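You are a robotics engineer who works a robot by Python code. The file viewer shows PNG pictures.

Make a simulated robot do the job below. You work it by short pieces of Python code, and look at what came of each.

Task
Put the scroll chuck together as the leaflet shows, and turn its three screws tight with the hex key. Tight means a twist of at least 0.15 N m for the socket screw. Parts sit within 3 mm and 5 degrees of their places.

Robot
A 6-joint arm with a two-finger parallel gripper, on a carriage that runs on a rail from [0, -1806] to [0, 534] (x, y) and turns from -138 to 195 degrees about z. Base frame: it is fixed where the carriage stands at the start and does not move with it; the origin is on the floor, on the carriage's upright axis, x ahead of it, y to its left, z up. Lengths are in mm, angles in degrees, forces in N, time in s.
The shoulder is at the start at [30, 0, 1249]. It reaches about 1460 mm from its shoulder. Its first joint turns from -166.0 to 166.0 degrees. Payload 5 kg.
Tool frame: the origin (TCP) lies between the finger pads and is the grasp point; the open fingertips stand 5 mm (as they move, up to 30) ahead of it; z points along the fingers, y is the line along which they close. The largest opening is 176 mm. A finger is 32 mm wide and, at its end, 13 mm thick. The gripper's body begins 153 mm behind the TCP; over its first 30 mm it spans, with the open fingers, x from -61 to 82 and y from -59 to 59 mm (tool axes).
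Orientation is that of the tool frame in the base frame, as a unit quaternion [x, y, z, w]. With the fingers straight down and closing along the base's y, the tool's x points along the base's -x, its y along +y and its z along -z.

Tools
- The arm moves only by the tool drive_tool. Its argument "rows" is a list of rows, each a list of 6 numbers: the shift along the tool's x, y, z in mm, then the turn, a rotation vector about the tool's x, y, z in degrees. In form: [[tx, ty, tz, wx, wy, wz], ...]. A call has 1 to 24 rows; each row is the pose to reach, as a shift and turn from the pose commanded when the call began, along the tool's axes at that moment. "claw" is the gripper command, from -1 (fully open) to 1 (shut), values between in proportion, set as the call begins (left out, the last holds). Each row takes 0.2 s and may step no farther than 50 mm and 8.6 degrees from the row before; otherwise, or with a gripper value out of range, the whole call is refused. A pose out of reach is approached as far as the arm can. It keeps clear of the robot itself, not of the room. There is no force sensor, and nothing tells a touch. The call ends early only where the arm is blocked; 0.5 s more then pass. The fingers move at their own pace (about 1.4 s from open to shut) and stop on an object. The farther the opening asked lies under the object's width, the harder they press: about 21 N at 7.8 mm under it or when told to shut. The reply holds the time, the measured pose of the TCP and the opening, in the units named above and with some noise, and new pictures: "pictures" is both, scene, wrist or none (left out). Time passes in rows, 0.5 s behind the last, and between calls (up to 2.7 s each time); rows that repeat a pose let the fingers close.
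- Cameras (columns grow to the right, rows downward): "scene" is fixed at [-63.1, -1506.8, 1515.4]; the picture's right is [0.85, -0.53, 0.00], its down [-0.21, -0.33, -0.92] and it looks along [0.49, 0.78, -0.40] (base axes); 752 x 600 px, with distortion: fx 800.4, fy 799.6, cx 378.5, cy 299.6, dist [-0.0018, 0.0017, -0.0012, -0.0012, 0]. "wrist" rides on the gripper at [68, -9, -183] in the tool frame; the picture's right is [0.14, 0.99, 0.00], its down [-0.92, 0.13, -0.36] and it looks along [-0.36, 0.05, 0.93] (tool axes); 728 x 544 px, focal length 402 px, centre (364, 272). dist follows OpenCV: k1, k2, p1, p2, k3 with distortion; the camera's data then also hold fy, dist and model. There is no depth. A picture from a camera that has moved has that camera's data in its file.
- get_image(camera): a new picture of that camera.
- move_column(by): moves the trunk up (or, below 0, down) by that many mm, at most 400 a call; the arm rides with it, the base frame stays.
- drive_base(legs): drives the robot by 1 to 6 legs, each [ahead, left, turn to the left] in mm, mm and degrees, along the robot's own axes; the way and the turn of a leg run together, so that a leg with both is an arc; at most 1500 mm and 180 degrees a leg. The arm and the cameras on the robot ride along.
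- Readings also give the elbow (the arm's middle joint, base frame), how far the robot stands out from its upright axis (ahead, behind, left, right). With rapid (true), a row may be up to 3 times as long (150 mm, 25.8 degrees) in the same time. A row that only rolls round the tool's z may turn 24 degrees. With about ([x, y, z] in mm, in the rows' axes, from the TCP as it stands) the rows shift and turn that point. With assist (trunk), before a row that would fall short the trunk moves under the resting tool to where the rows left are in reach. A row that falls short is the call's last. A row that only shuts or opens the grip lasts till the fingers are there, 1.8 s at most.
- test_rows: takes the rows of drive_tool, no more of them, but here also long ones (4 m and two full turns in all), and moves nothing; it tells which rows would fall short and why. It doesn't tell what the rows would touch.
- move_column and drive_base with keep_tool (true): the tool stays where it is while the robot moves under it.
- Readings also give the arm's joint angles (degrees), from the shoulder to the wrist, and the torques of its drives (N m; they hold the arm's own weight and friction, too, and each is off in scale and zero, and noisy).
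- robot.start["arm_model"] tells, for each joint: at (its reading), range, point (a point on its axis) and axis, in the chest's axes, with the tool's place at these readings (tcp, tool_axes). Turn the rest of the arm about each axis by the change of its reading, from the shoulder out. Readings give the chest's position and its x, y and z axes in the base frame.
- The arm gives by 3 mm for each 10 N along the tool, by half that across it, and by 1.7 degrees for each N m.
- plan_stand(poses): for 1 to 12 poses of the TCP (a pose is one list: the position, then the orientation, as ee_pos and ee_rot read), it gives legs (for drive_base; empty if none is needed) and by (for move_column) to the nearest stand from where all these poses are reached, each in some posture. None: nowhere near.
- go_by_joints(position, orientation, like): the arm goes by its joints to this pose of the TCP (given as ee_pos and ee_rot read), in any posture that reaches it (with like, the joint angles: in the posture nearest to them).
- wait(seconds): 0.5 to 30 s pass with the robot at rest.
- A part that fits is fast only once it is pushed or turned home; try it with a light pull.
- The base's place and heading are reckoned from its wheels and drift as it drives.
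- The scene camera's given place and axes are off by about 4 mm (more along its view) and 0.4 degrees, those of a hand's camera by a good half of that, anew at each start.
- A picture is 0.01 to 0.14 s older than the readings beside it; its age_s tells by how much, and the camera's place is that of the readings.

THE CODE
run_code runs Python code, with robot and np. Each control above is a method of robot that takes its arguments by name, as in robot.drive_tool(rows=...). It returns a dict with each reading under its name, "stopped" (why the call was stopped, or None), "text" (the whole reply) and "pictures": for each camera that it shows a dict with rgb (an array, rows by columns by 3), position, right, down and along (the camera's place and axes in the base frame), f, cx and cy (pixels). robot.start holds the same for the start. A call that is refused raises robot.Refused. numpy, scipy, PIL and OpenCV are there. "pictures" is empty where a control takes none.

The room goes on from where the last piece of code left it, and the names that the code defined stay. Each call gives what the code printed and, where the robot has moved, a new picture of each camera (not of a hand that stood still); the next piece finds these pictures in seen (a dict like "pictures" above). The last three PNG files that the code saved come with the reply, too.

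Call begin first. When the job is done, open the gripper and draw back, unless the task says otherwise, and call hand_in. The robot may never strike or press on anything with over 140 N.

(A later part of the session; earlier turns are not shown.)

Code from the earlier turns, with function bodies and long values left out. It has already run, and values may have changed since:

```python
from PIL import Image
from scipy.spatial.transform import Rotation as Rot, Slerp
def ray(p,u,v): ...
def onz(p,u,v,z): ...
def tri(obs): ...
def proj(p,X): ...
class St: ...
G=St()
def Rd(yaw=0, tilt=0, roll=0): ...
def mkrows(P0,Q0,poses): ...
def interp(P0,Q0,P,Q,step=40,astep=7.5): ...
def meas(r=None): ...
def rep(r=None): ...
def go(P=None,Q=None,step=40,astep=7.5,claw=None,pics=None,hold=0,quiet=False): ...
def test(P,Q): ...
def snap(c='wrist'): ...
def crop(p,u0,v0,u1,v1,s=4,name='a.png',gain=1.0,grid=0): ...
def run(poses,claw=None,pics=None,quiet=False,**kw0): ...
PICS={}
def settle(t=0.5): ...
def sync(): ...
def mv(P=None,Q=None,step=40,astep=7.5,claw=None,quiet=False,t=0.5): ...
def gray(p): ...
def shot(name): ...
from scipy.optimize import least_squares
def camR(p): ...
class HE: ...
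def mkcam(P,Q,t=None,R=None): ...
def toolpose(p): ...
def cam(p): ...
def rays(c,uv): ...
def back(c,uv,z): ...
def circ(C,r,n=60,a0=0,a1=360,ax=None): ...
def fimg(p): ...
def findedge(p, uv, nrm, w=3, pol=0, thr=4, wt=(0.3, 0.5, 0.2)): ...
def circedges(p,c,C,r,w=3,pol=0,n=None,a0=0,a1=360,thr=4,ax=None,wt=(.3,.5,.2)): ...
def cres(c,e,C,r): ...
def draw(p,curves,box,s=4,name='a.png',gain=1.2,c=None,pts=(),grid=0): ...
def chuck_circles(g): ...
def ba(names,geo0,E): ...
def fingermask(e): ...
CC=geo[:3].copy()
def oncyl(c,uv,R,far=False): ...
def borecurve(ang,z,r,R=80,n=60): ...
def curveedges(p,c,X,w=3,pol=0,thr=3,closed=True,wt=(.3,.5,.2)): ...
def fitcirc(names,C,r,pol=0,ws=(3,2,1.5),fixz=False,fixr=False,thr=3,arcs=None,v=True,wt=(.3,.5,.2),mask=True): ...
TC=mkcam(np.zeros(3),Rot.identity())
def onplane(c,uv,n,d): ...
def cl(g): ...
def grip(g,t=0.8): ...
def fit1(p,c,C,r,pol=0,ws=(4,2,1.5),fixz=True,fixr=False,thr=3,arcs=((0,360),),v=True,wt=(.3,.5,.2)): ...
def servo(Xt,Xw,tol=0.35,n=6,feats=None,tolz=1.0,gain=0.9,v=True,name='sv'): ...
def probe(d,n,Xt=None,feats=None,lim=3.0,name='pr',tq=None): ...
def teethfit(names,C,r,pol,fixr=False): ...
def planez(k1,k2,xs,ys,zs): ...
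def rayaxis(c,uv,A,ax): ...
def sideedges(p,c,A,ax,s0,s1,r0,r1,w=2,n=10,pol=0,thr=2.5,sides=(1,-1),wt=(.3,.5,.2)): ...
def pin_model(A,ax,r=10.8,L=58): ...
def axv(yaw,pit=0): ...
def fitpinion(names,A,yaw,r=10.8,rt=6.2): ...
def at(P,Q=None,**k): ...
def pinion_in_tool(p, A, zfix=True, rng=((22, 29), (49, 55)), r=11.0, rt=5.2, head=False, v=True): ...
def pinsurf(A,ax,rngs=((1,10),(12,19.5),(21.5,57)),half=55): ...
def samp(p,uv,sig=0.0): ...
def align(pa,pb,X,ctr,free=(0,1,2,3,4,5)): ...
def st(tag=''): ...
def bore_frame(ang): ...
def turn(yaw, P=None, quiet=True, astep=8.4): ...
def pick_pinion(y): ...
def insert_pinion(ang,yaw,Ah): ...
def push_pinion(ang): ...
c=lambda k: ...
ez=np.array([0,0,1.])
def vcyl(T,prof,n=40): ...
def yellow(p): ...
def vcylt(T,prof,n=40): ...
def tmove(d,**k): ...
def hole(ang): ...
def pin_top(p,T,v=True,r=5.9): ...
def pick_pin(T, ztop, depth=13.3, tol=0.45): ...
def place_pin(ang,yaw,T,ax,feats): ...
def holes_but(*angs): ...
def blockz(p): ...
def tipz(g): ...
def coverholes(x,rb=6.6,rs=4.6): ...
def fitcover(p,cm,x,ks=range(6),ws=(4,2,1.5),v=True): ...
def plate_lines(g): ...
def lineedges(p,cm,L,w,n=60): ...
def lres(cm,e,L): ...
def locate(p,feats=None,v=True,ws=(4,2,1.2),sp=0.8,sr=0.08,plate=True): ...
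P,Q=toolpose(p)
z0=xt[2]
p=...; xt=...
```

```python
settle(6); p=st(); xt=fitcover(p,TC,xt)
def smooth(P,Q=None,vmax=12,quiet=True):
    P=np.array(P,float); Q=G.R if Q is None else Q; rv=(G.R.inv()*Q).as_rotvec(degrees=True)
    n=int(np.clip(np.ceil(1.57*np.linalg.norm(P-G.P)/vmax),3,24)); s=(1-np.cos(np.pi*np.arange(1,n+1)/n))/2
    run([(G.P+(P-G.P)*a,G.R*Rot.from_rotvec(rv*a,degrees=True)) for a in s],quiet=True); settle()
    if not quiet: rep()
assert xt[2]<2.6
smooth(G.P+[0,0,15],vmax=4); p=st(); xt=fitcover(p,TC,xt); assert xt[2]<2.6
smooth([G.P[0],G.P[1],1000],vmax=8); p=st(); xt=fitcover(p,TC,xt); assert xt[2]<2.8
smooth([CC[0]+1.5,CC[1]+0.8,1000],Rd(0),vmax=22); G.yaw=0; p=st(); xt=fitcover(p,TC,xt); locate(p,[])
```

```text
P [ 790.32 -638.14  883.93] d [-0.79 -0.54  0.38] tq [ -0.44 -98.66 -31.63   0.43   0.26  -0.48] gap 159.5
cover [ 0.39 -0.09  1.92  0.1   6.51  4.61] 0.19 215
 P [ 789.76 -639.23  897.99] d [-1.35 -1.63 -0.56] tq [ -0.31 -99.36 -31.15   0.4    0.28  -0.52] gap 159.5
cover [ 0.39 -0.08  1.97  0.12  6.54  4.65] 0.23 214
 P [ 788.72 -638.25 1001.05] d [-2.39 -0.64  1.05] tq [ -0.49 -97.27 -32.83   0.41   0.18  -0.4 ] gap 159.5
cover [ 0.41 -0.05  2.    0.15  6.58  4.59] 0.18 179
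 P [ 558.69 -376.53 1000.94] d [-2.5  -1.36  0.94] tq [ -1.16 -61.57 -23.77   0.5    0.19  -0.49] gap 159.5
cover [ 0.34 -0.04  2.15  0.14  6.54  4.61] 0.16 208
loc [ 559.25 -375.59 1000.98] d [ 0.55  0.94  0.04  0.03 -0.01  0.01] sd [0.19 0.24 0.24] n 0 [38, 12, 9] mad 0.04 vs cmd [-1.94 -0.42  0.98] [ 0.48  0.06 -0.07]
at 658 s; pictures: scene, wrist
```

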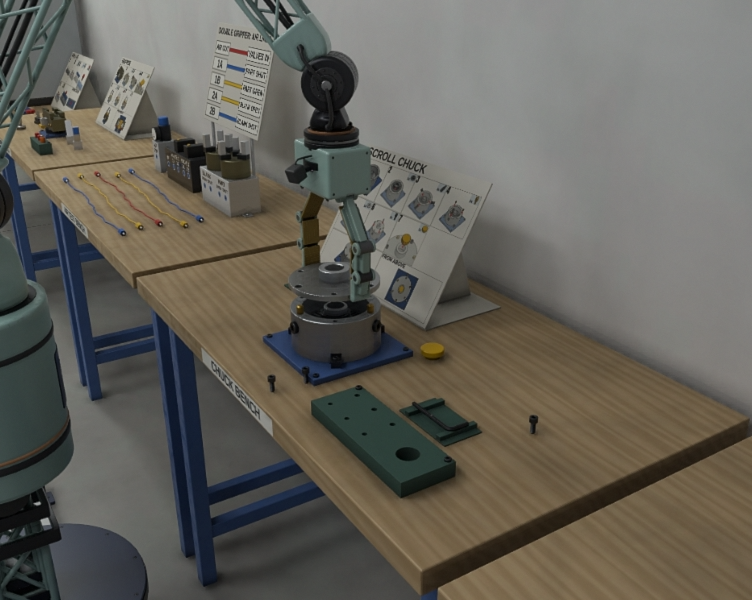

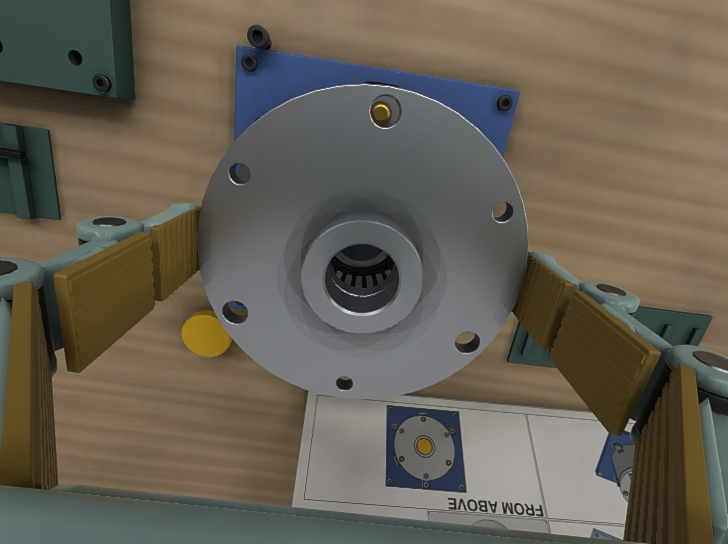

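```python
Xc=np.array([0.36,-0.05,12.0])
G_R=Rot.from_rotvec([-0.35,0,0.2],degrees=True)*Rd(0)
smooth([G.P[0],G.P[1],978],G_R,vmax=5)
e=servo(Xc,[CC[0],CC[1],965.5],tol=0.45,tolz=0.8,n=8,gain=0.7,feats=[])
p=PICS['sv']; xt=fitcover(p,TC,xt); print((p['Qf']*Rd(0).inv()).as_rotvec(degrees=True))
probe([0,0,-1.5],6,Xc,lim=2.0,feats=[]); xt=fitcover(PICS['pr'],TC,xt)
```

```text
servo 0 err [ 1.8  -0.02 -1.42] rerr [ 0.11  0.04 -0.22] cmd [ 561.19 -375.17  978.  ]
servo 1 err [ 0.17 -0.06  0.45] rerr [ 0.16 -0.01 -0.23] cmd [ 562.45 -375.18  977.01]
cover [ 0.33 -0.04  2.11  0.13  6.48  4.61] 0.16 214
[-0.19 -0.01 -0.03]
0 X [ 559.88 -376.04  963.65] lag 0.15 rerr [ 0.14  0.03 -0.22] tq [ -0.71 -62.74 -23.67   0.44   0.05  -0.43] 159.5
1 X [ 560.13 -376.26  962.43] lag 0.42 rerr [ 0.15 -0.01 -0.22] tq [  0.04 -62.75 -22.65   0.42   0.23  -0.5 ] 159.5
2 X [ 560.75 -376.65  960.85] lag 0.34 rerr [ 0.14  0.04 -0.22] tq [ -0.62 -62.84 -23.76   0.45  -0.01  -0.31] 159.7
3 X [ 560.68 -376.52  960.54] lag 1.53 rerr [ 0.16  0.1  -0.21] tq [ -1.19 -62.16 -23.86   0.43  -1.1   -0.33] 159.9
4 X [ 560.63 -376.71  958.63] lag 1.12 rerr [ 0.29 -0.03 -0.12] tq [ -1.02 -62.81 -23.62   0.32  -0.59  -0.28] 159.9
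5 X [ 560.53 -376.54  957.71] lag 1.7 rerr [ 0.38  0.03 -0.1 ] tq [ -1.01 -62.09 -24.67   0.37  -0.76  -0.31] 159.9
cover [ 0.55 -0.17  0.21 -0.05  6.39  3.68] 0.25 139
at 668 s; pictures: scene, wrist
```

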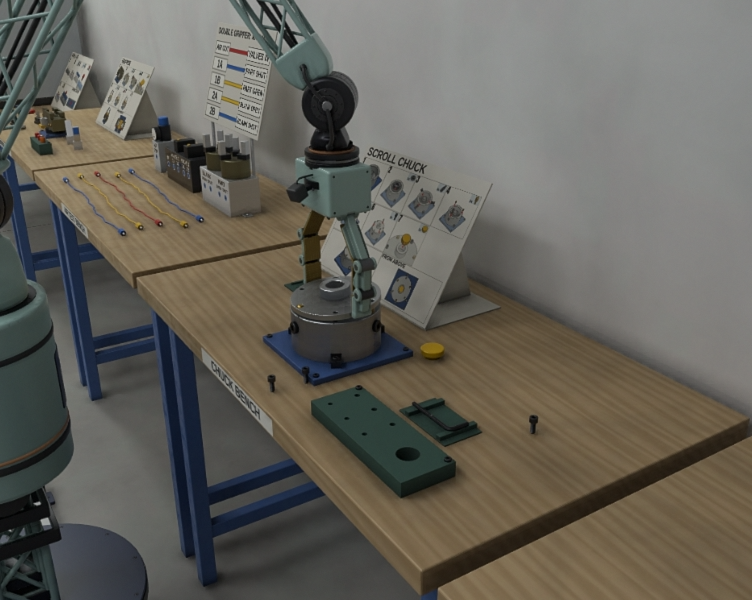

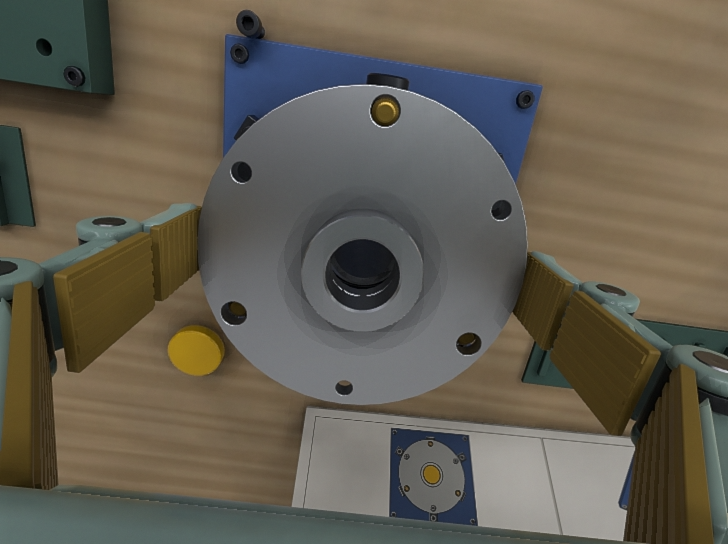

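```python
def cres3(cm,e,C,r,n):
    X=onplane(cm,e,n,C@n); return (np.linalg.norm(X-C,axis=1)-r)*cm['f']/np.linalg.norm(C-cm['position'])
def cover6(x):
    R=Rot.from_rotvec([x[4],x[5],0],degrees=True)*Rot.from_euler('z',x[3],degrees=True); n=R.apply([0,0,1.])
    return [(x[:3]+R.apply([69.92*np.cos(np.radians(60*k)),69.92*np.sin(np.radians(60*k)),0]),6.45 if k%2==0 else 4.56,n) for k in range(6)]
def fitcover6(p,cm,x,ws=(4,3,2,1.5),v=True,ks=range(6)):
    x=np.array(x,float)
    for w in ws:
        E={k:circedges(p,cm,C,r,w=w,pol=1,thr=6,n=36,ax=n) for k,(C,r,n) in enumerate(cover6(x)) if k in ks}
        def f(x):
            M=cover6(x); return np.concatenate([cres3(cm,e,*M[k]) for k,e in E.items() if len(e)])
        s=least_squares(f,x,loss='cauchy',f_scale=.3); x=s.x
    if v: print('cover6',x,np.median(np.abs(s.fun)).round(2),len(s.fun))
    return x
def coverworld(p,x6,v=True):
    P,Q=p['Pf'],p['Qf']; M=cover6(x6); out=[]
    for k,a in ((0,180),(2,60),(4,-60)):
        Hb=P+Q.apply(M[k][0]+10*M[k][2])
        a=min((180,60,-60),key=lambda a:np.linalg.norm(Hb-hole(a))); out.append(Hb-hole(a))
        if v: print('  pin',a,'hole bottom minus pin foot',Hb-hole(a))
    return np.array(out)
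p=PICS['pr']
x6=fitcover6(PICS['sv'],TC,[0.36,-0.05,2,0.1,0,0]); coverworld(PICS['sv'],x6)
x6=fitcover6(p,TC,[0.36,-0.05,1,0,0,-3]); coverworld(p,x6)
a=draw(p,[circ(C,r,ax=n) for C,r,n in cover6(x6)],(200,70,530,410),3,c=TC)
crop(seen['scene'],280,260,400,360,8,'b.png',1.4);
```

```text
cover6 [ 0.34 -0.05  2.22  0.12 -0.1  -0.22] 0.16 214
  pin 180 hole bottom minus pin foot [-0.12  0.26 16.22]
  pin 60 hole bottom minus pin foot [ 0.04 -0.02 16.54]
  pin -60 hole bottom minus pin foot [-0.28 -0.01 16.73]
cover6 [ 0.79 -0.1   2.38  0.06 -0.28 -4.19] 0.17 216
  pin 180 hole bottom minus pin foot [ 1.33 -0.61  3.95]
  pin 60 hole bottom minus pin foot [ 1.   -0.57 11.89]
  pin -60 hole bottom minus pin foot [ 1.1  -0.57 11.23]
at 668 s; pictures: a.png, b.png
```

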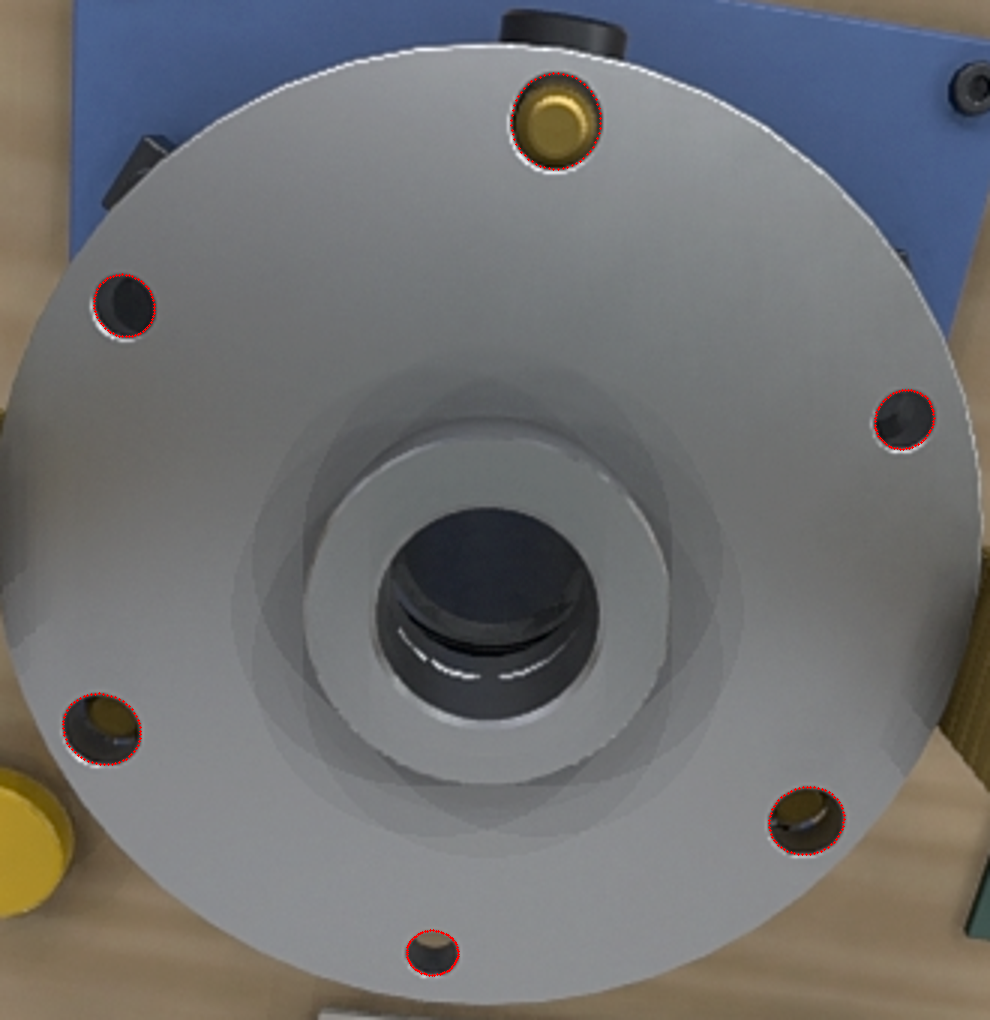

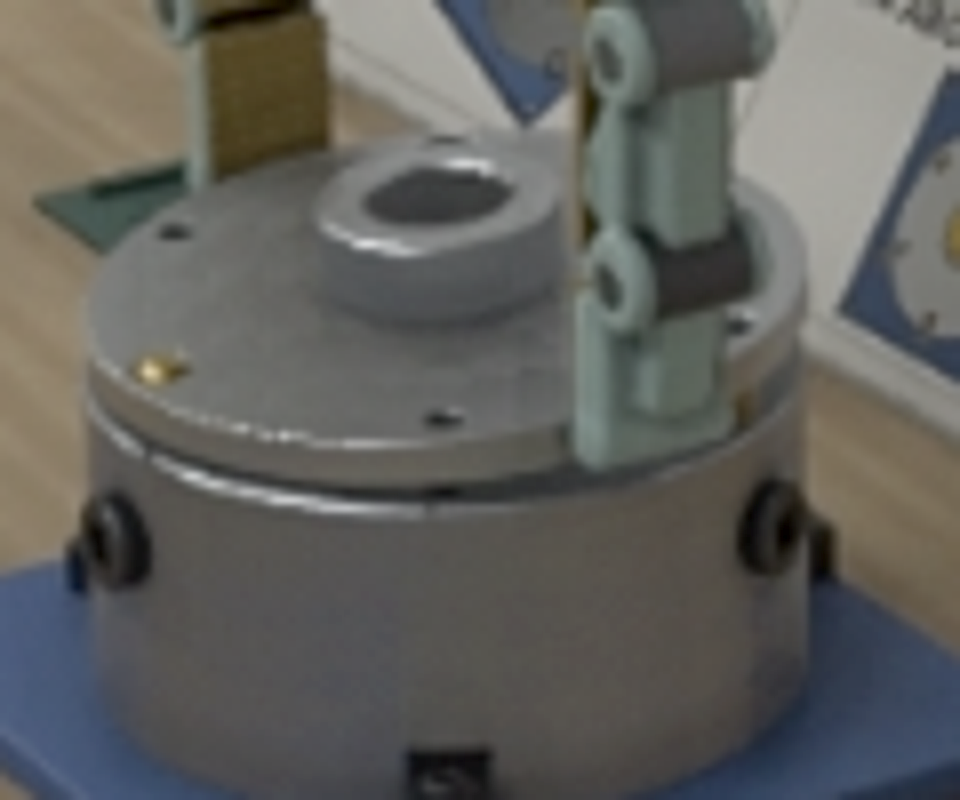

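```python
def cst(tag=''):
    global x6
    p=shot('pr'); locate(p,[],v=False); x6=fitcover6(p,TC,x6,v=False); o=coverworld(p,x6,False)
    print(tag,'x6',x6,'off',o.mean(0)[:2],'h',o[:,2],'P-cmd',p['Pf']-G.P,'tq',np.array(G.last['joint torques'])[[0,1,3,4,5]],G.last['finger_gap']); return o
mv(G.P+[-1.2,0.65,0],quiet=True); o=cst()
for i in range(8):
    d=np.r_[np.clip(-o.mean(0)[:2]*0.6,-.5,.5),-1.3]
    mv(G.P+d,quiet=True); o=cst(i)
    if (PICS['pr']['Pf']-G.P)[2]>3.5 or o[:,2].max()<0.6: break
```

```text
x6 [ 0.77 -0.12  2.41  0.05 -0.34 -4.01] off [-0.17  0.3 ] h [ 3.06 10.5  10.26] P-cmd [-1.65 -1.02  0.65] tq [ -0.38 -63.1  -22.5    0.23  -0.08] 159.6
0 x6 [ 0.77 -0.11  2.43  0.05 -0.3  -4.02] off [0.16 0.13] h [1.78 9.13 8.97] P-cmd [-1.43 -1.01  0.65] tq [ -0.84 -62.81 -23.28   0.52   0.17] 159.6
1 x6 [ 0.74 -0.09  2.47  0.07 -0.28 -3.77] off [-0.48  0.52] h [0.77 7.7  7.61] P-cmd [-1.97 -0.56  0.73] tq [ -0.58 -63.81 -22.33   0.43   0.12] 159.6
2 x6 [ 0.61 -0.1   2.55  0.06 -0.34 -2.77] off [0.01 0.2 ] h [0.23 5.35 5.14] P-cmd [-1.72 -0.56  0.34] tq [ -0.43 -63.09 -23.02   0.3    0.36] 159.6
3 x6 [ 0.46 -0.11  2.6   0.04 -0.4  -1.53] off [ 0.22 -0.01] h [-0.05  2.8   2.53] P-cmd [-1.43 -0.65 -0.12] tq [  0.07 -63.17 -23.28   0.45   0.16] 159.6
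4 x6 [ 0.35 -0.11  2.57  0.08 -0.35 -0.53] off [ 0.34 -0.27] h [-0.17  0.88  0.6 ] P-cmd [-1.11 -0.92 -0.17] tq [ -0.43 -62.64 -22.82   0.37  -0.01] 159.6
5 x6 [ 0.27 -0.1   2.71  0.07 -0.4  -0.05] off [-0.19  0.77] h [-0.08  0.02 -0.09] P-cmd [-1.43 -0.02  0.79] tq [  0.35 -62.99 -23.35   0.41   0.47] 160.1
at 676 s; pictures: scene, wrist
```

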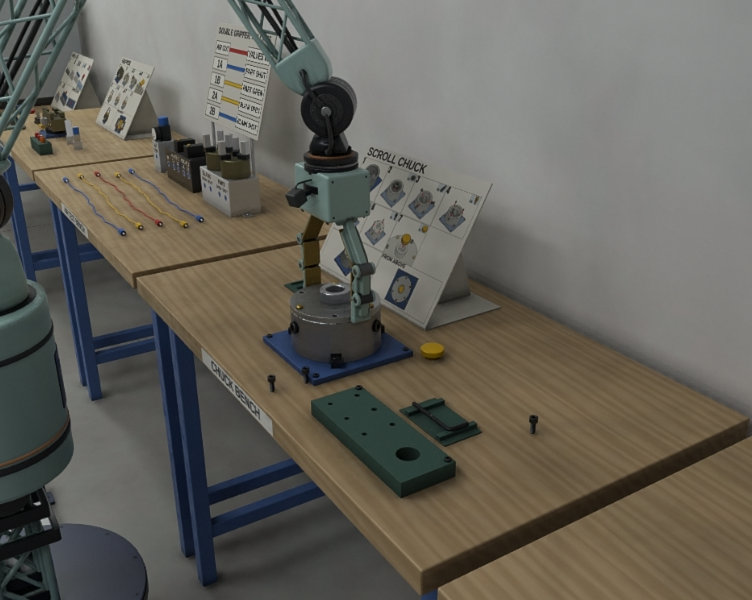

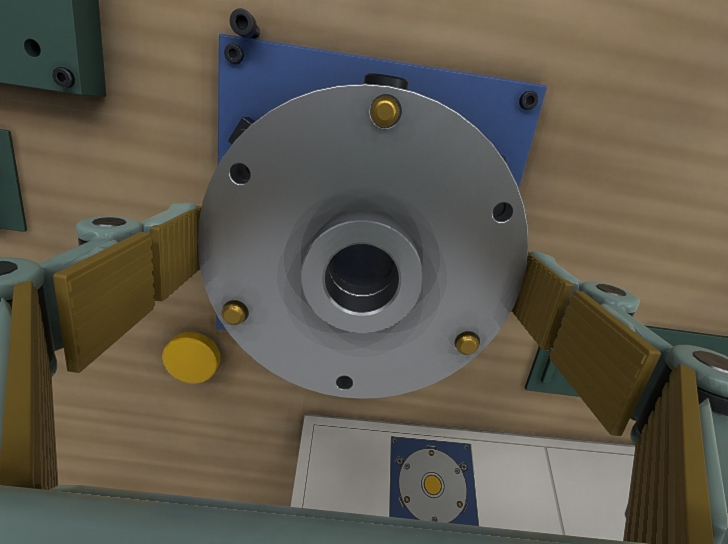

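```python
for i in range(10):
    if np.linalg.norm(o.mean(0)[:2])<0.22: break
    mv(G.P+np.r_[np.clip(-o.mean(0)[:2]*0.7,-.5,.5),0],quiet=True); o=cst(i)
print(o)
```

```text
0 x6 [ 0.28 -0.09  2.73  0.09 -0.35 -0.09] off [ 0.19 -1.04] h [-0.1   0.04 -0.14] P-cmd [-1.17 -1.36  0.78] tq [  1.09 -63.5  -23.61   0.33  -0.72] 160.1
1 x6 [ 0.28 -0.12  2.74  0.07 -0.44 -0.07] off [-0.42 -0.79] h [-0.24 -0.   -0.22] P-cmd [-1.66 -1.58  0.71] tq [ -1.36 -63.43 -21.16   0.46   0.06] 160.1
2 x6 [ 0.26 -0.1   2.78  0.07 -0.44 -0.09] off [ 0.4 -0.2] h [-0.3   0.   -0.33] P-cmd [-1.16 -1.52  0.7 ] tq [  0.55 -62.04 -21.61   0.38   0.14] 160.1
3 x6 [ 0.25 -0.1   2.79  0.06 -0.44 -0.03] off [-0.17  0.4 ] h [-0.26 -0.18 -0.25] P-cmd [-1.46 -1.03  0.68] tq [ -0.16 -63.72 -22.24   0.29   0.17] 160.1
4 x6 [ 0.26 -0.11  2.77  0.06 -0.45 -0.03] off [-0.18  0.39] h [-0.27 -0.18 -0.27] P-cmd [-1.58 -0.76  0.66] tq [  0.51 -62.49 -22.61   0.4    0.09] 160.1
5 x6 [ 0.25 -0.11  2.8   0.07 -0.45 -0.06] off [0.23 0.11] h [-0.28 -0.11 -0.18] P-cmd [-1.3  -0.76  0.73] tq [ -0.23 -62.31 -22.07   0.48  -0.03] 160.1
6 x6 [ 0.25 -0.1   2.8   0.07 -0.45 -0.06] off [0.24 0.11] h [-0.28 -0.11 -0.16] P-cmd [-1.13 -0.69  0.73] tq [ -0.45 -62.67 -22.77   0.4    0.2 ] 160.1
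7 x6 [ 0.25 -0.11  2.79  0.07 -0.45 -0.06] off [0.24 0.1 ] h [-0.3  -0.13 -0.18] P-cmd [-0.97 -0.61  0.72] tq [ -0.99 -62.09 -22.09   0.26   0.22] 160.1
8 x6 [ 0.28 -0.12  2.75  0.06 -0.48 -0.05] off [-0.86 -0.58] h [-0.24 -0.03 -0.28] P-cmd [-1.86 -1.23  0.69] tq [ -0.4  -62.5  -22.23   0.31   0.12] 160.1
9 x6 [ 0.27 -0.1   2.79  0.07 -0.44 -0.07] off [-0.1   0.17] h [-0.25 -0.09 -0.2 ] P-cmd [-1.62 -0.89  0.73] tq [ -0.07 -63.58 -22.48   0.33   0.59] 160.1
[[-0.1   0.33 -0.25]
 [ 0.04  0.09 -0.09]
 [-0.24  0.09 -0.2 ]]
at 685 s; pictures: scene, wrist
```

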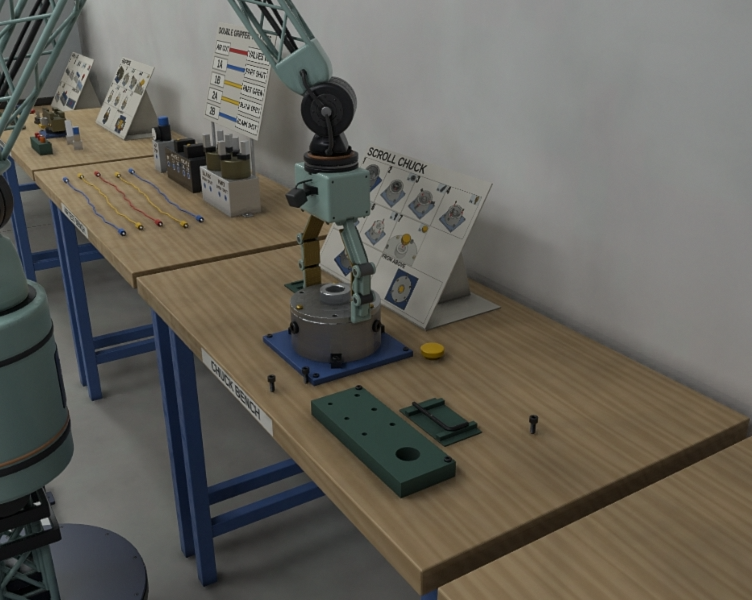

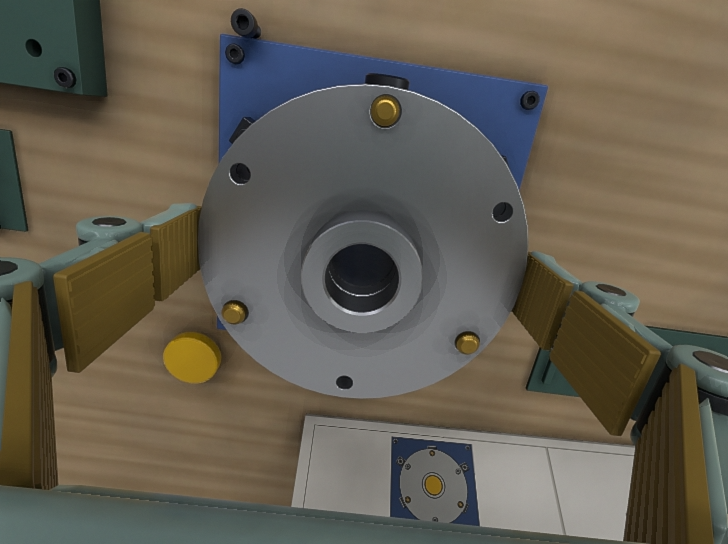

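```python
grip(176,1.0); st()
mv([G.P[0],G.P[1],1020],Rd(0),step=10)
p=shot('w0'); locate(p,[])
xw=fitcover(p,c('w0'),[CC[0],CC[1],958.3,180],ks=(1,3,5)); print(CC)
turn(-90); p=shot('w1'); locate(p,[]); xw2=fitcover(p,c('w1'),[CC[0],CC[1],958.3,180],ks=(1,3,5))
crop(seen['scene'],280,260,400,360,8,'b.png',1.4);
crop(snap('scene'),280,260,400,360,8,'b.png',1.4);
```

```text
gap 175.7
 P [ 559.94 -376.27  960.95] d [-1.53 -1.48  0.74] tq [ -0.54 -52.25 -17.06   0.38   0.37  -0.34] gap 175.7
t 688.4 pos [ 560.6 -375.4 1019.7] err [-0.86 -0.61 -0.3 ] rerr [ 0.23 -0.    0.  ] gap 175.7 stop None
loc [ 559.92 -376.01 1020.01] d [-0.53  0.16 -0.21  0.02  0.06 -0.06] sd [0.19 0.22 0.15] n 0 [38, 8, 24, 18] mad 0.05 vs cmd [-1.54 -1.21  0.01] [ 0.25  0.04 -0.04]
cover [ 559.62 -375.78  958.13  179.88    6.6     4.52] 0.14 108
[ 559.69 -375.97  948.33]
loc [ 559.3  -376.18 1020.39] d [ 0.07 -0.44  0.07  0.02 -0.    0.02] sd [0.23 0.2  0.15] n 0 [21, 18, 8, 40] mad 0.05 vs cmd [-2.17 -1.39  0.39] [ 0.05 -0.2  -0.05]
cover [ 559.63 -375.75  958.21  179.89    6.6     4.51] 0.12 108
at 690 s; pictures: scene, wrist, b.png
```

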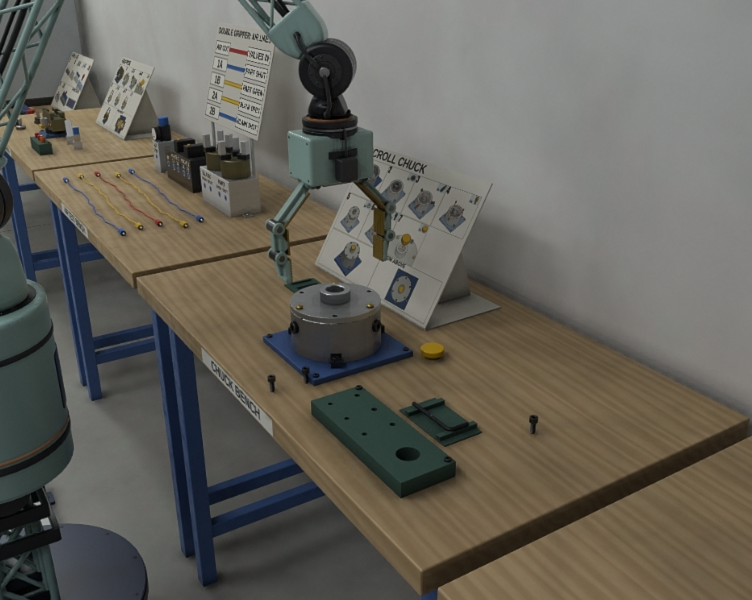

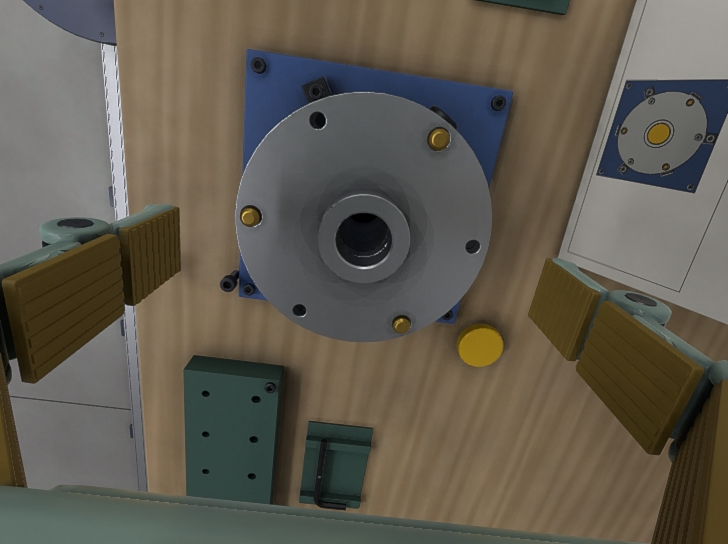

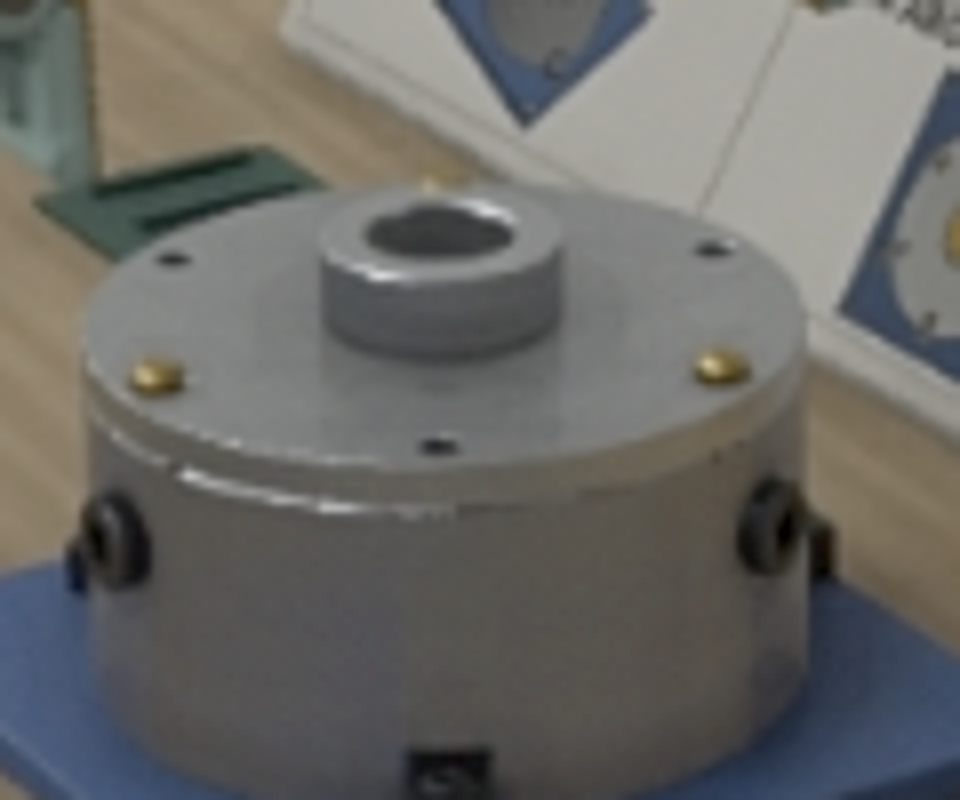

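```python
turn(0,[420,-470,1030]); mv(claw=cl(100),quiet=True)
at([400,-462,945]); shot('r0')
at([400,-470,960],Rd(45),quiet=True)
at([400,-480,945],Rd(90,35)); shot('r1'); print(G.last['joint angles'])
at([400,-470,960],Rd(90,0)); G.yaw=90; shot('r2')
turn(0,[560,-680,980])
at([565,-680,915]); shot('y0')
at([565,-680,925],Rd(0,30)); shot('y1')
at([565,-680,925],Rd(0,0),quiet=True); turn(-90); at([565,-680,915],quiet=True); shot('y2')
ims=[]
for k in('r0','r1','r2'):
    u,v=np.round(proj(c(k),[425,-462,880])); ims.append(crop(PICS[k],u-80,v-70,u+80,v+70,3,None,1.7,20))
Image.fromarray(np.hstack(ims)).save('a.png')
Image.fromarray(np.vstack([crop(PICS[k],250,150,490,290,5,None,1.7,20) for k in('y0','y1')])).save('b.png')
```

```text
t 696.4 pos [ 398. -462.  945.] err [-4.  -0.9  0.7] rerr [ 0.   -0.34 -0.11] gap 99.5 stop None
t 701.4 pos [ 401.5 -481.1  945. ] err [-0.5 -2.   0.7] rerr [-0.1   0.18 -0.03] gap 99.5 stop None
[61.1, 41.4, 0.0, 104.0, 17.4, 67.2, -162.5]
t 703.3 pos [ 399.8 -469.8  958.7] err [-2.2 -0.7 -0.6] rerr [0.16 0.16 0.16] gap 99.5 stop None
t 707.7 pos [ 565.3 -680.6  913.4] err [-1.7 -1.5 -0.9] rerr [ 0.23  0.   -0.11] gap 99.5 stop None
t 709.4 pos [ 564.9 -681.3  924.7] err [-2.1 -2.2  0.4] rerr [0.08 0.09 0.14] gap 99.5 stop None
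at 714 s; pictures: scene, wrist, a.png, b.png
```

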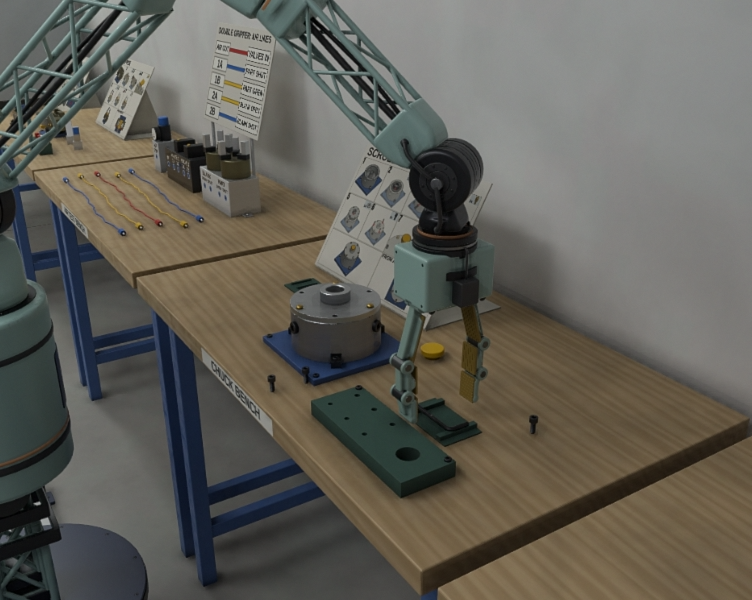

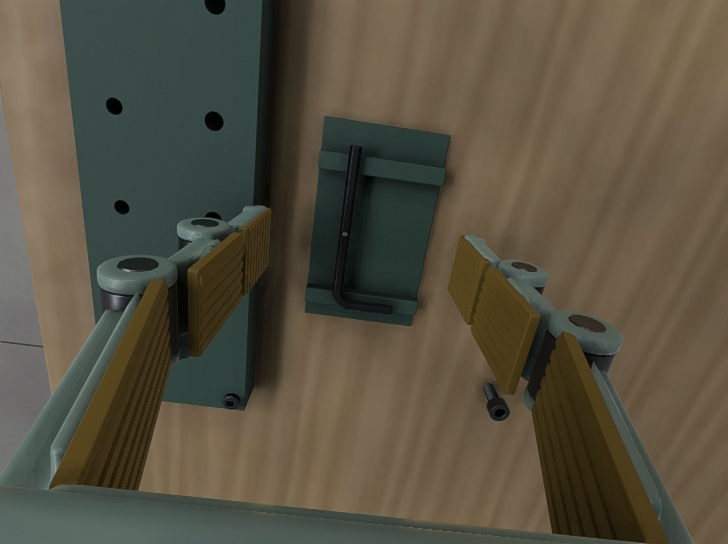

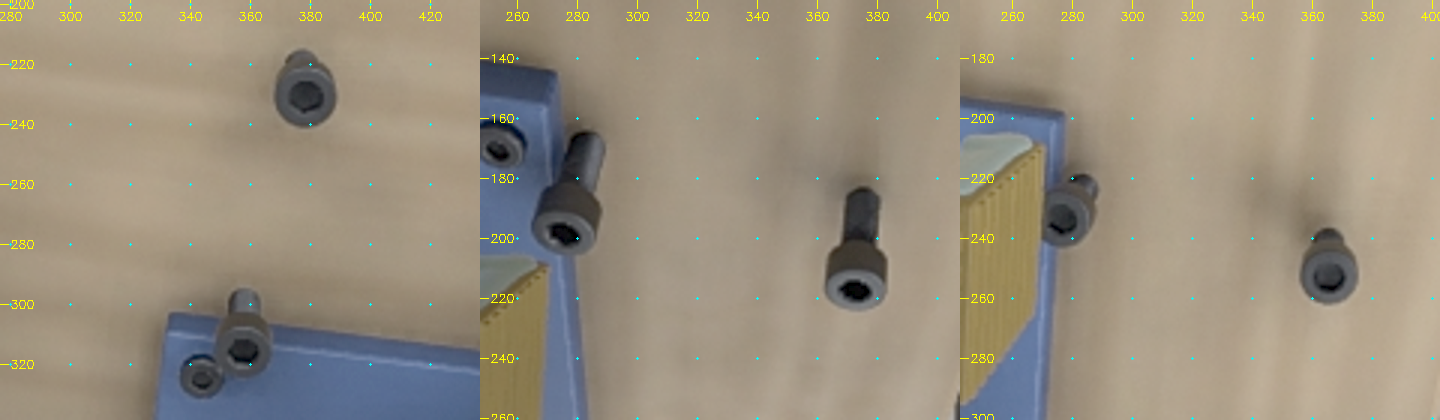

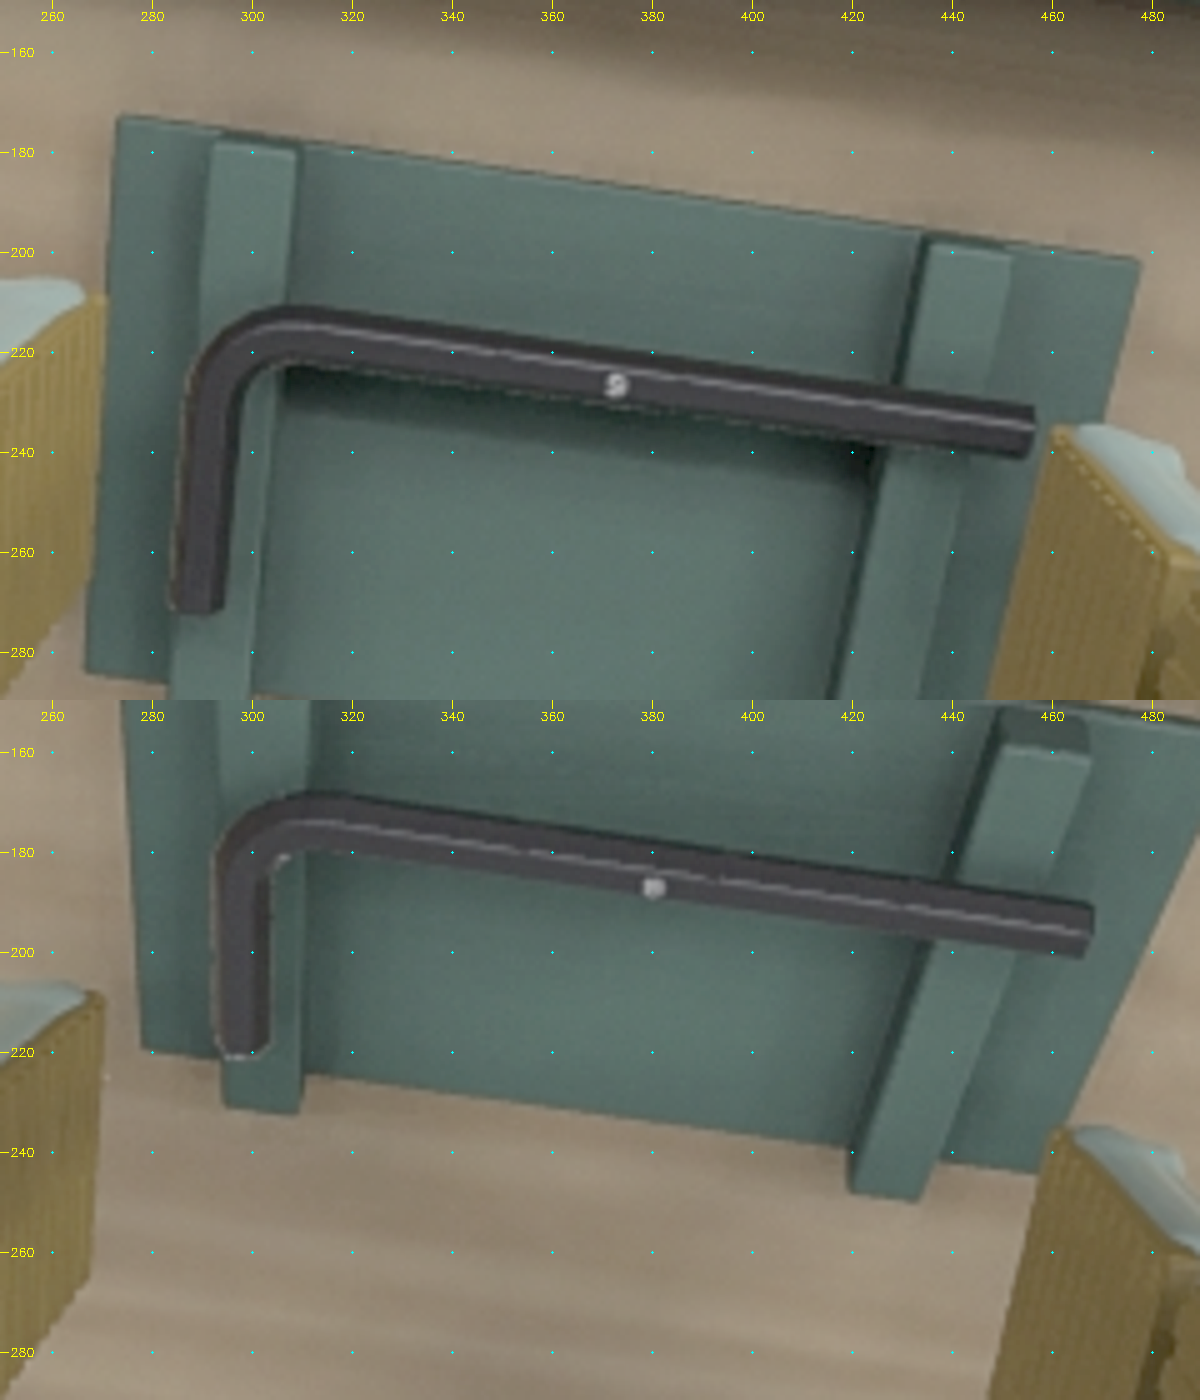

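```python
for k in('r0','r1','r2'): locate(PICS[k],[])
SA,e=tri([(c('r0'),378.5,230.5),(c('r1'),373,216.5),(c('r2'),365.5,252.5)]); print('A',SA,e)
SB,e=tri([(c('r0'),357.7,315.3),(c('r1'),275.5,198.5),(c('r2'),277,234.5)]); print('B',SB,e)
SA,rA=fitcirc(['r0','r1','r2'],SA-[0,0,.5],6.5,pol=1,arcs='far',mask=False,ws=(2,1.5))
d,s=rayaxis(c('r1'),np.array([(362.5,215),(383.5,216),(369,190),(381,191),(375,183),(373.5,200.5)]),SA,ez); print(d,s)
print('dot',tri([(c('y0'),373,226.7),(c('y1'),380.3,187),(c('y2'),345,234)]))
print('long end',tri([(c('y0'),455.5,236.5),(c('y1'),467.5,196.5),(c('y2'),356,147)]))
print('short end',tri([(c('y0'),289,272),(c('y1'),298,220.5),(c('y2'),391.5,309.5)]))
print('rail',tri([(c('y0'),451.5,200.5),(c('y1'),467.5,161),(c('y2'),320,152)]))
print('plate',tri([(c('y0'),477.5,201.5),(c('y2'),324.5,117)]))
crop(PICS['y2'],300,120,420,330,5,'a.png',1.7,20)
crop(PICS['r1'],350,175,400,230,14,'b.png',1.7,10);
```

```text
loc [ 397.88 -462.23  944.87] d [ 0.   -0.32  0.01 -0.    0.    0.01] sd [0.8  0.16 0.8 ] n 0 [40] mad 0.05 vs cmd [-4.12 -1.13  0.57] [ 0.06 -0.31 -0.14]
loc [ 400.66 -481.49  944.72] d [ 0.   -0.12 -0.24 -0.01  0.   -0.  ] sd [0.8  0.73 0.45] n 0 [6] mad 0.22 vs cmd [-1.34 -2.39  0.42] [-0.07  0.17 -0.02]
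loc [ 399.53 -470.18  959.3 ] d [ 0.  0.  0. -0. -0.  0.] sd [0.8  0.6  0.61] n 0 [9] mad 0.08 vs cmd [-2.47 -1.08 -0.  ] [0.17 0.09 0.07]
A [ 395.26 -452.81  886.37] [0.06, 0.17, 0.16]
B [ 454.82 -457.44  887.06] [0.19, 0.71, 0.72]
C [ 395.4  -452.81  887.28] r 6.38 mad 0.16 94
[ 6.61 -6.46  4.16 -3.7   0.67  0.61] [ -1.11  -1.81 -23.37 -23.42 -30.39 -14.45]
dot (array([ 553.92, -675.83,  877.29]), [0.21, 0.11, 0.12])
long end (array([ 553.44, -628.4 ,  875.53]), [0.11, 0.45, 0.55])
short end (array([ 588.1 , -719.99,  876.15]), [0.21, 0.66, 0.74])
rail (array([ 534.56, -634.08,  870.82]), [0.25, 0.32, 0.56])
plate (array([ 534.43, -616.78,  862.45]), [0.19, 0.19])
at 714 s; pictures: a.png, b.png
```

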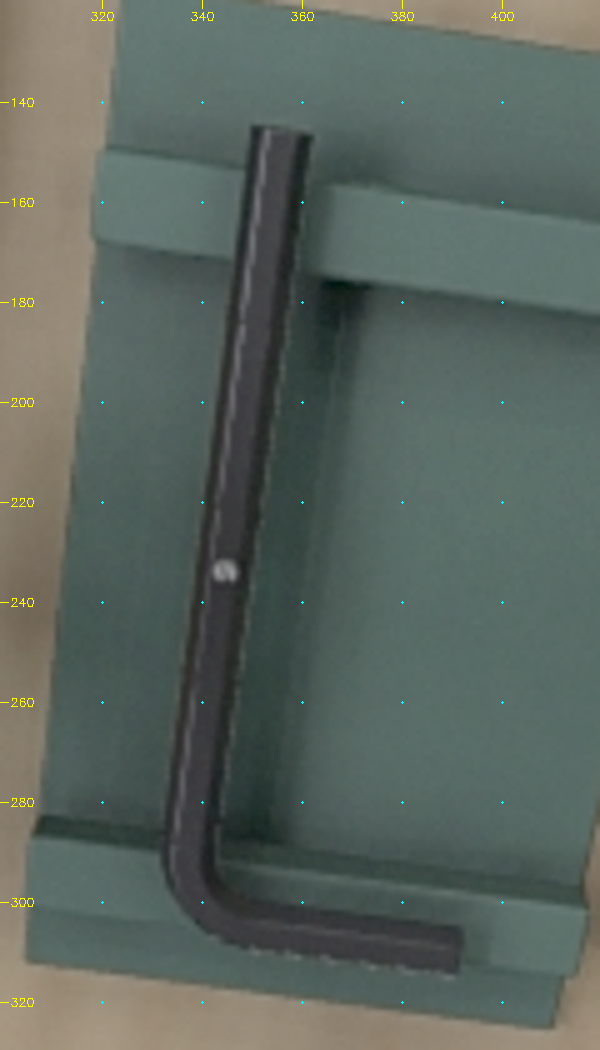

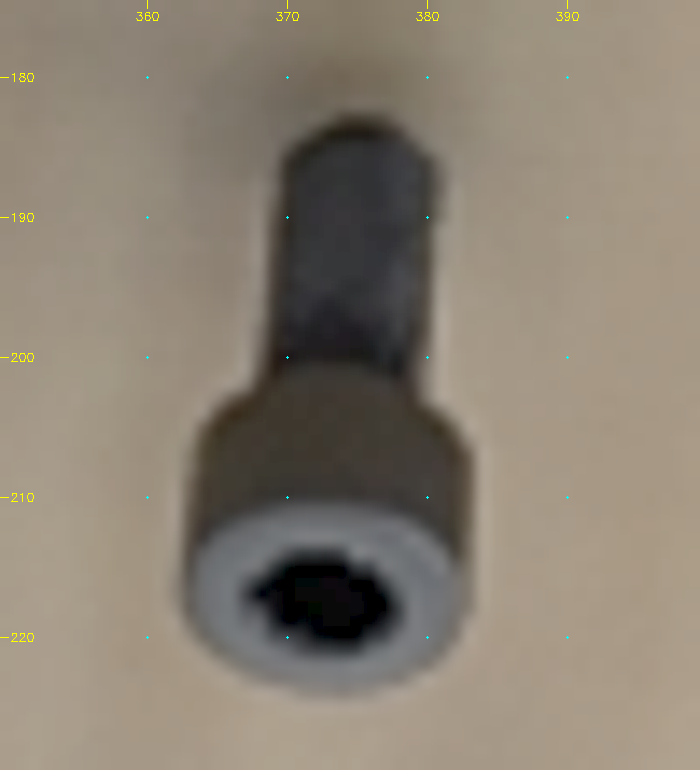

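```python
SCP=[(0,5.8),(0.7,6.5),(8,6.5),(27,3.5)]
def screw_top(p,T,v=True,cm=None):
    # outline of the head's far half in the tool frame, at a known depth
    x=np.array(T[:2],float)
    for w in (4,2,1.5):
        Tt=np.array([x[0],x[1],T[2]+0.6])
        e1=circedges(p,TC,Tt,6.5,w=w,pol=1,a0=115,a1=245,n=36,thr=3)
        e2=circedges(p,TC,Tt-[0,0,.6],3.3,w=min(w,2),pol=1,n=36,thr=2)
        f=lambda x:np.r_[cres(TC,e1,[x[0],x[1],T[2]+.6],6.5) if len(e1) else [],0.7*cres(TC,e2,[x[0],x[1],T[2]],x[2]) if len(e2) else [],0.1*(x[2]-3.3)]
        s=least_squares(f,np.r_[x,3.3],loss='soft_l1',f_scale=.3); x=s.x[:2]
    if v: print('screw top',s.x,np.median(np.abs(s.fun)).round(2),len(e1),len(e2))
    return np.array([x[0],x[1],T[2]])
ZS=887.3
mv([G.P[0],G.P[1],1000],claw=cl(24),quiet=True)
turn(0,[SA[0],SA[1],1000]); at([SA[0],SA[1],922],step=15)
p=shot('k0'); P,Q=toolpose(p); T=Q.inv().apply([SA[0],SA[1],ZS]-P); print(T)
T=screw_top(p,T)
draw(p,vcylt(T,SCP)+[circ(T,3.3)],(335,205,395,275),10,gain=1.7,c=TC);
```

```text
t 721.0 pos [ 395.1 -455.   922.6] err [-2.3  -3.09  1.3 ] rerr [ 0.34  0.   -0.11] gap 24.0 stop None
[-0.67  1.17 35.7 ]
screw top [-0.82  0.21  3.52] 0.13 36 36
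at 721 s; pictures: scene, wrist, a.png
```

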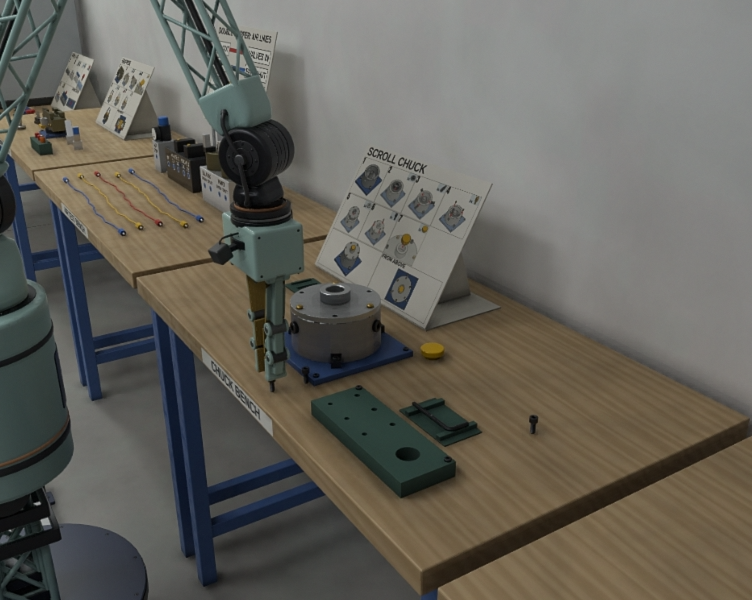

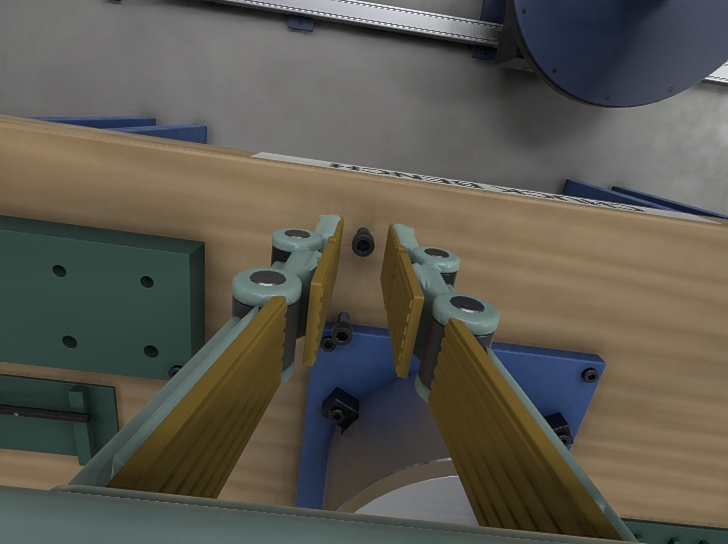

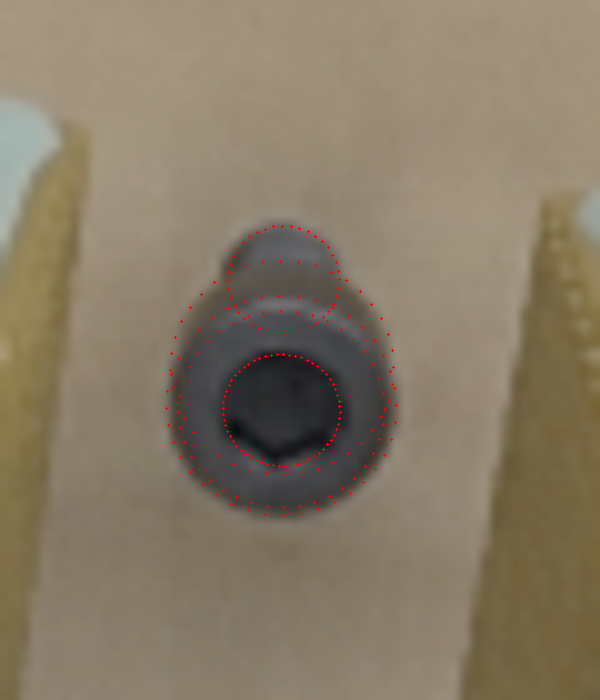

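```python
def pick_screw(T,depth=19.5,tol=0.5):
    tmove([T[0],T[1],0],quiet=True)
    mv([G.P[0],G.P[1],ZS+depth-G.off[2]],step=5,quiet=True)
    T=np.array([0,0,depth])
    for i in range(7):
        p=shot('k1'); P,Q=toolpose(p); T[2]=(P[2]+(G.P[2]+0.7))/2-ZS
        T=screw_top(p,T)
        if (abs(T[1])<tol and abs(T[0])<0.6) or i==6: break
        tmove([T[0]*0.7,T[1]*0.7,0],quiet=True); T[:2]*=0.3
    grip(17,0.5); grip(2,1.0)
    p=shot('k2'); P,Q=toolpose(p); ax=Q.inv().apply([0,0,-1.]); print('z',P[2],G.P[2],'axis',ax*27)
    tmove([0,0,-28],step=5,quiet=True)
    p=shot('k3'); T=screw_top(p,T*[1,0,1])
    Image.fromarray(np.hstack([draw(PICS[k],vcylt(T,SCP),(340,210,390,280),8,None,gain=1.7,c=TC) for k in('k1','k2','k3')])).save('a.png')
    return T,ax
T,ax=pick_screw(T)
```

```text
screw top [ 1.04 -0.3   3.53] 0.13 36 36
screw top [0.44 0.61 3.43] 0.17 36 36
screw top [0.44 0.61 3.43] 0.18 36 36
screw top [ 0.05 -0.8   3.5 ] 0.16 36 36
screw top [-0.47  0.05  3.47] 0.22 36 36
gap 17.2
gap 13.2
z 907.3987769154799 906.0999999999999 axis [ 0.02 -0.12 27.  ]
screw top [-0.47 -0.12  3.59] 0.13 36 34
at 732 s; pictures: scene, wrist, a.png
```

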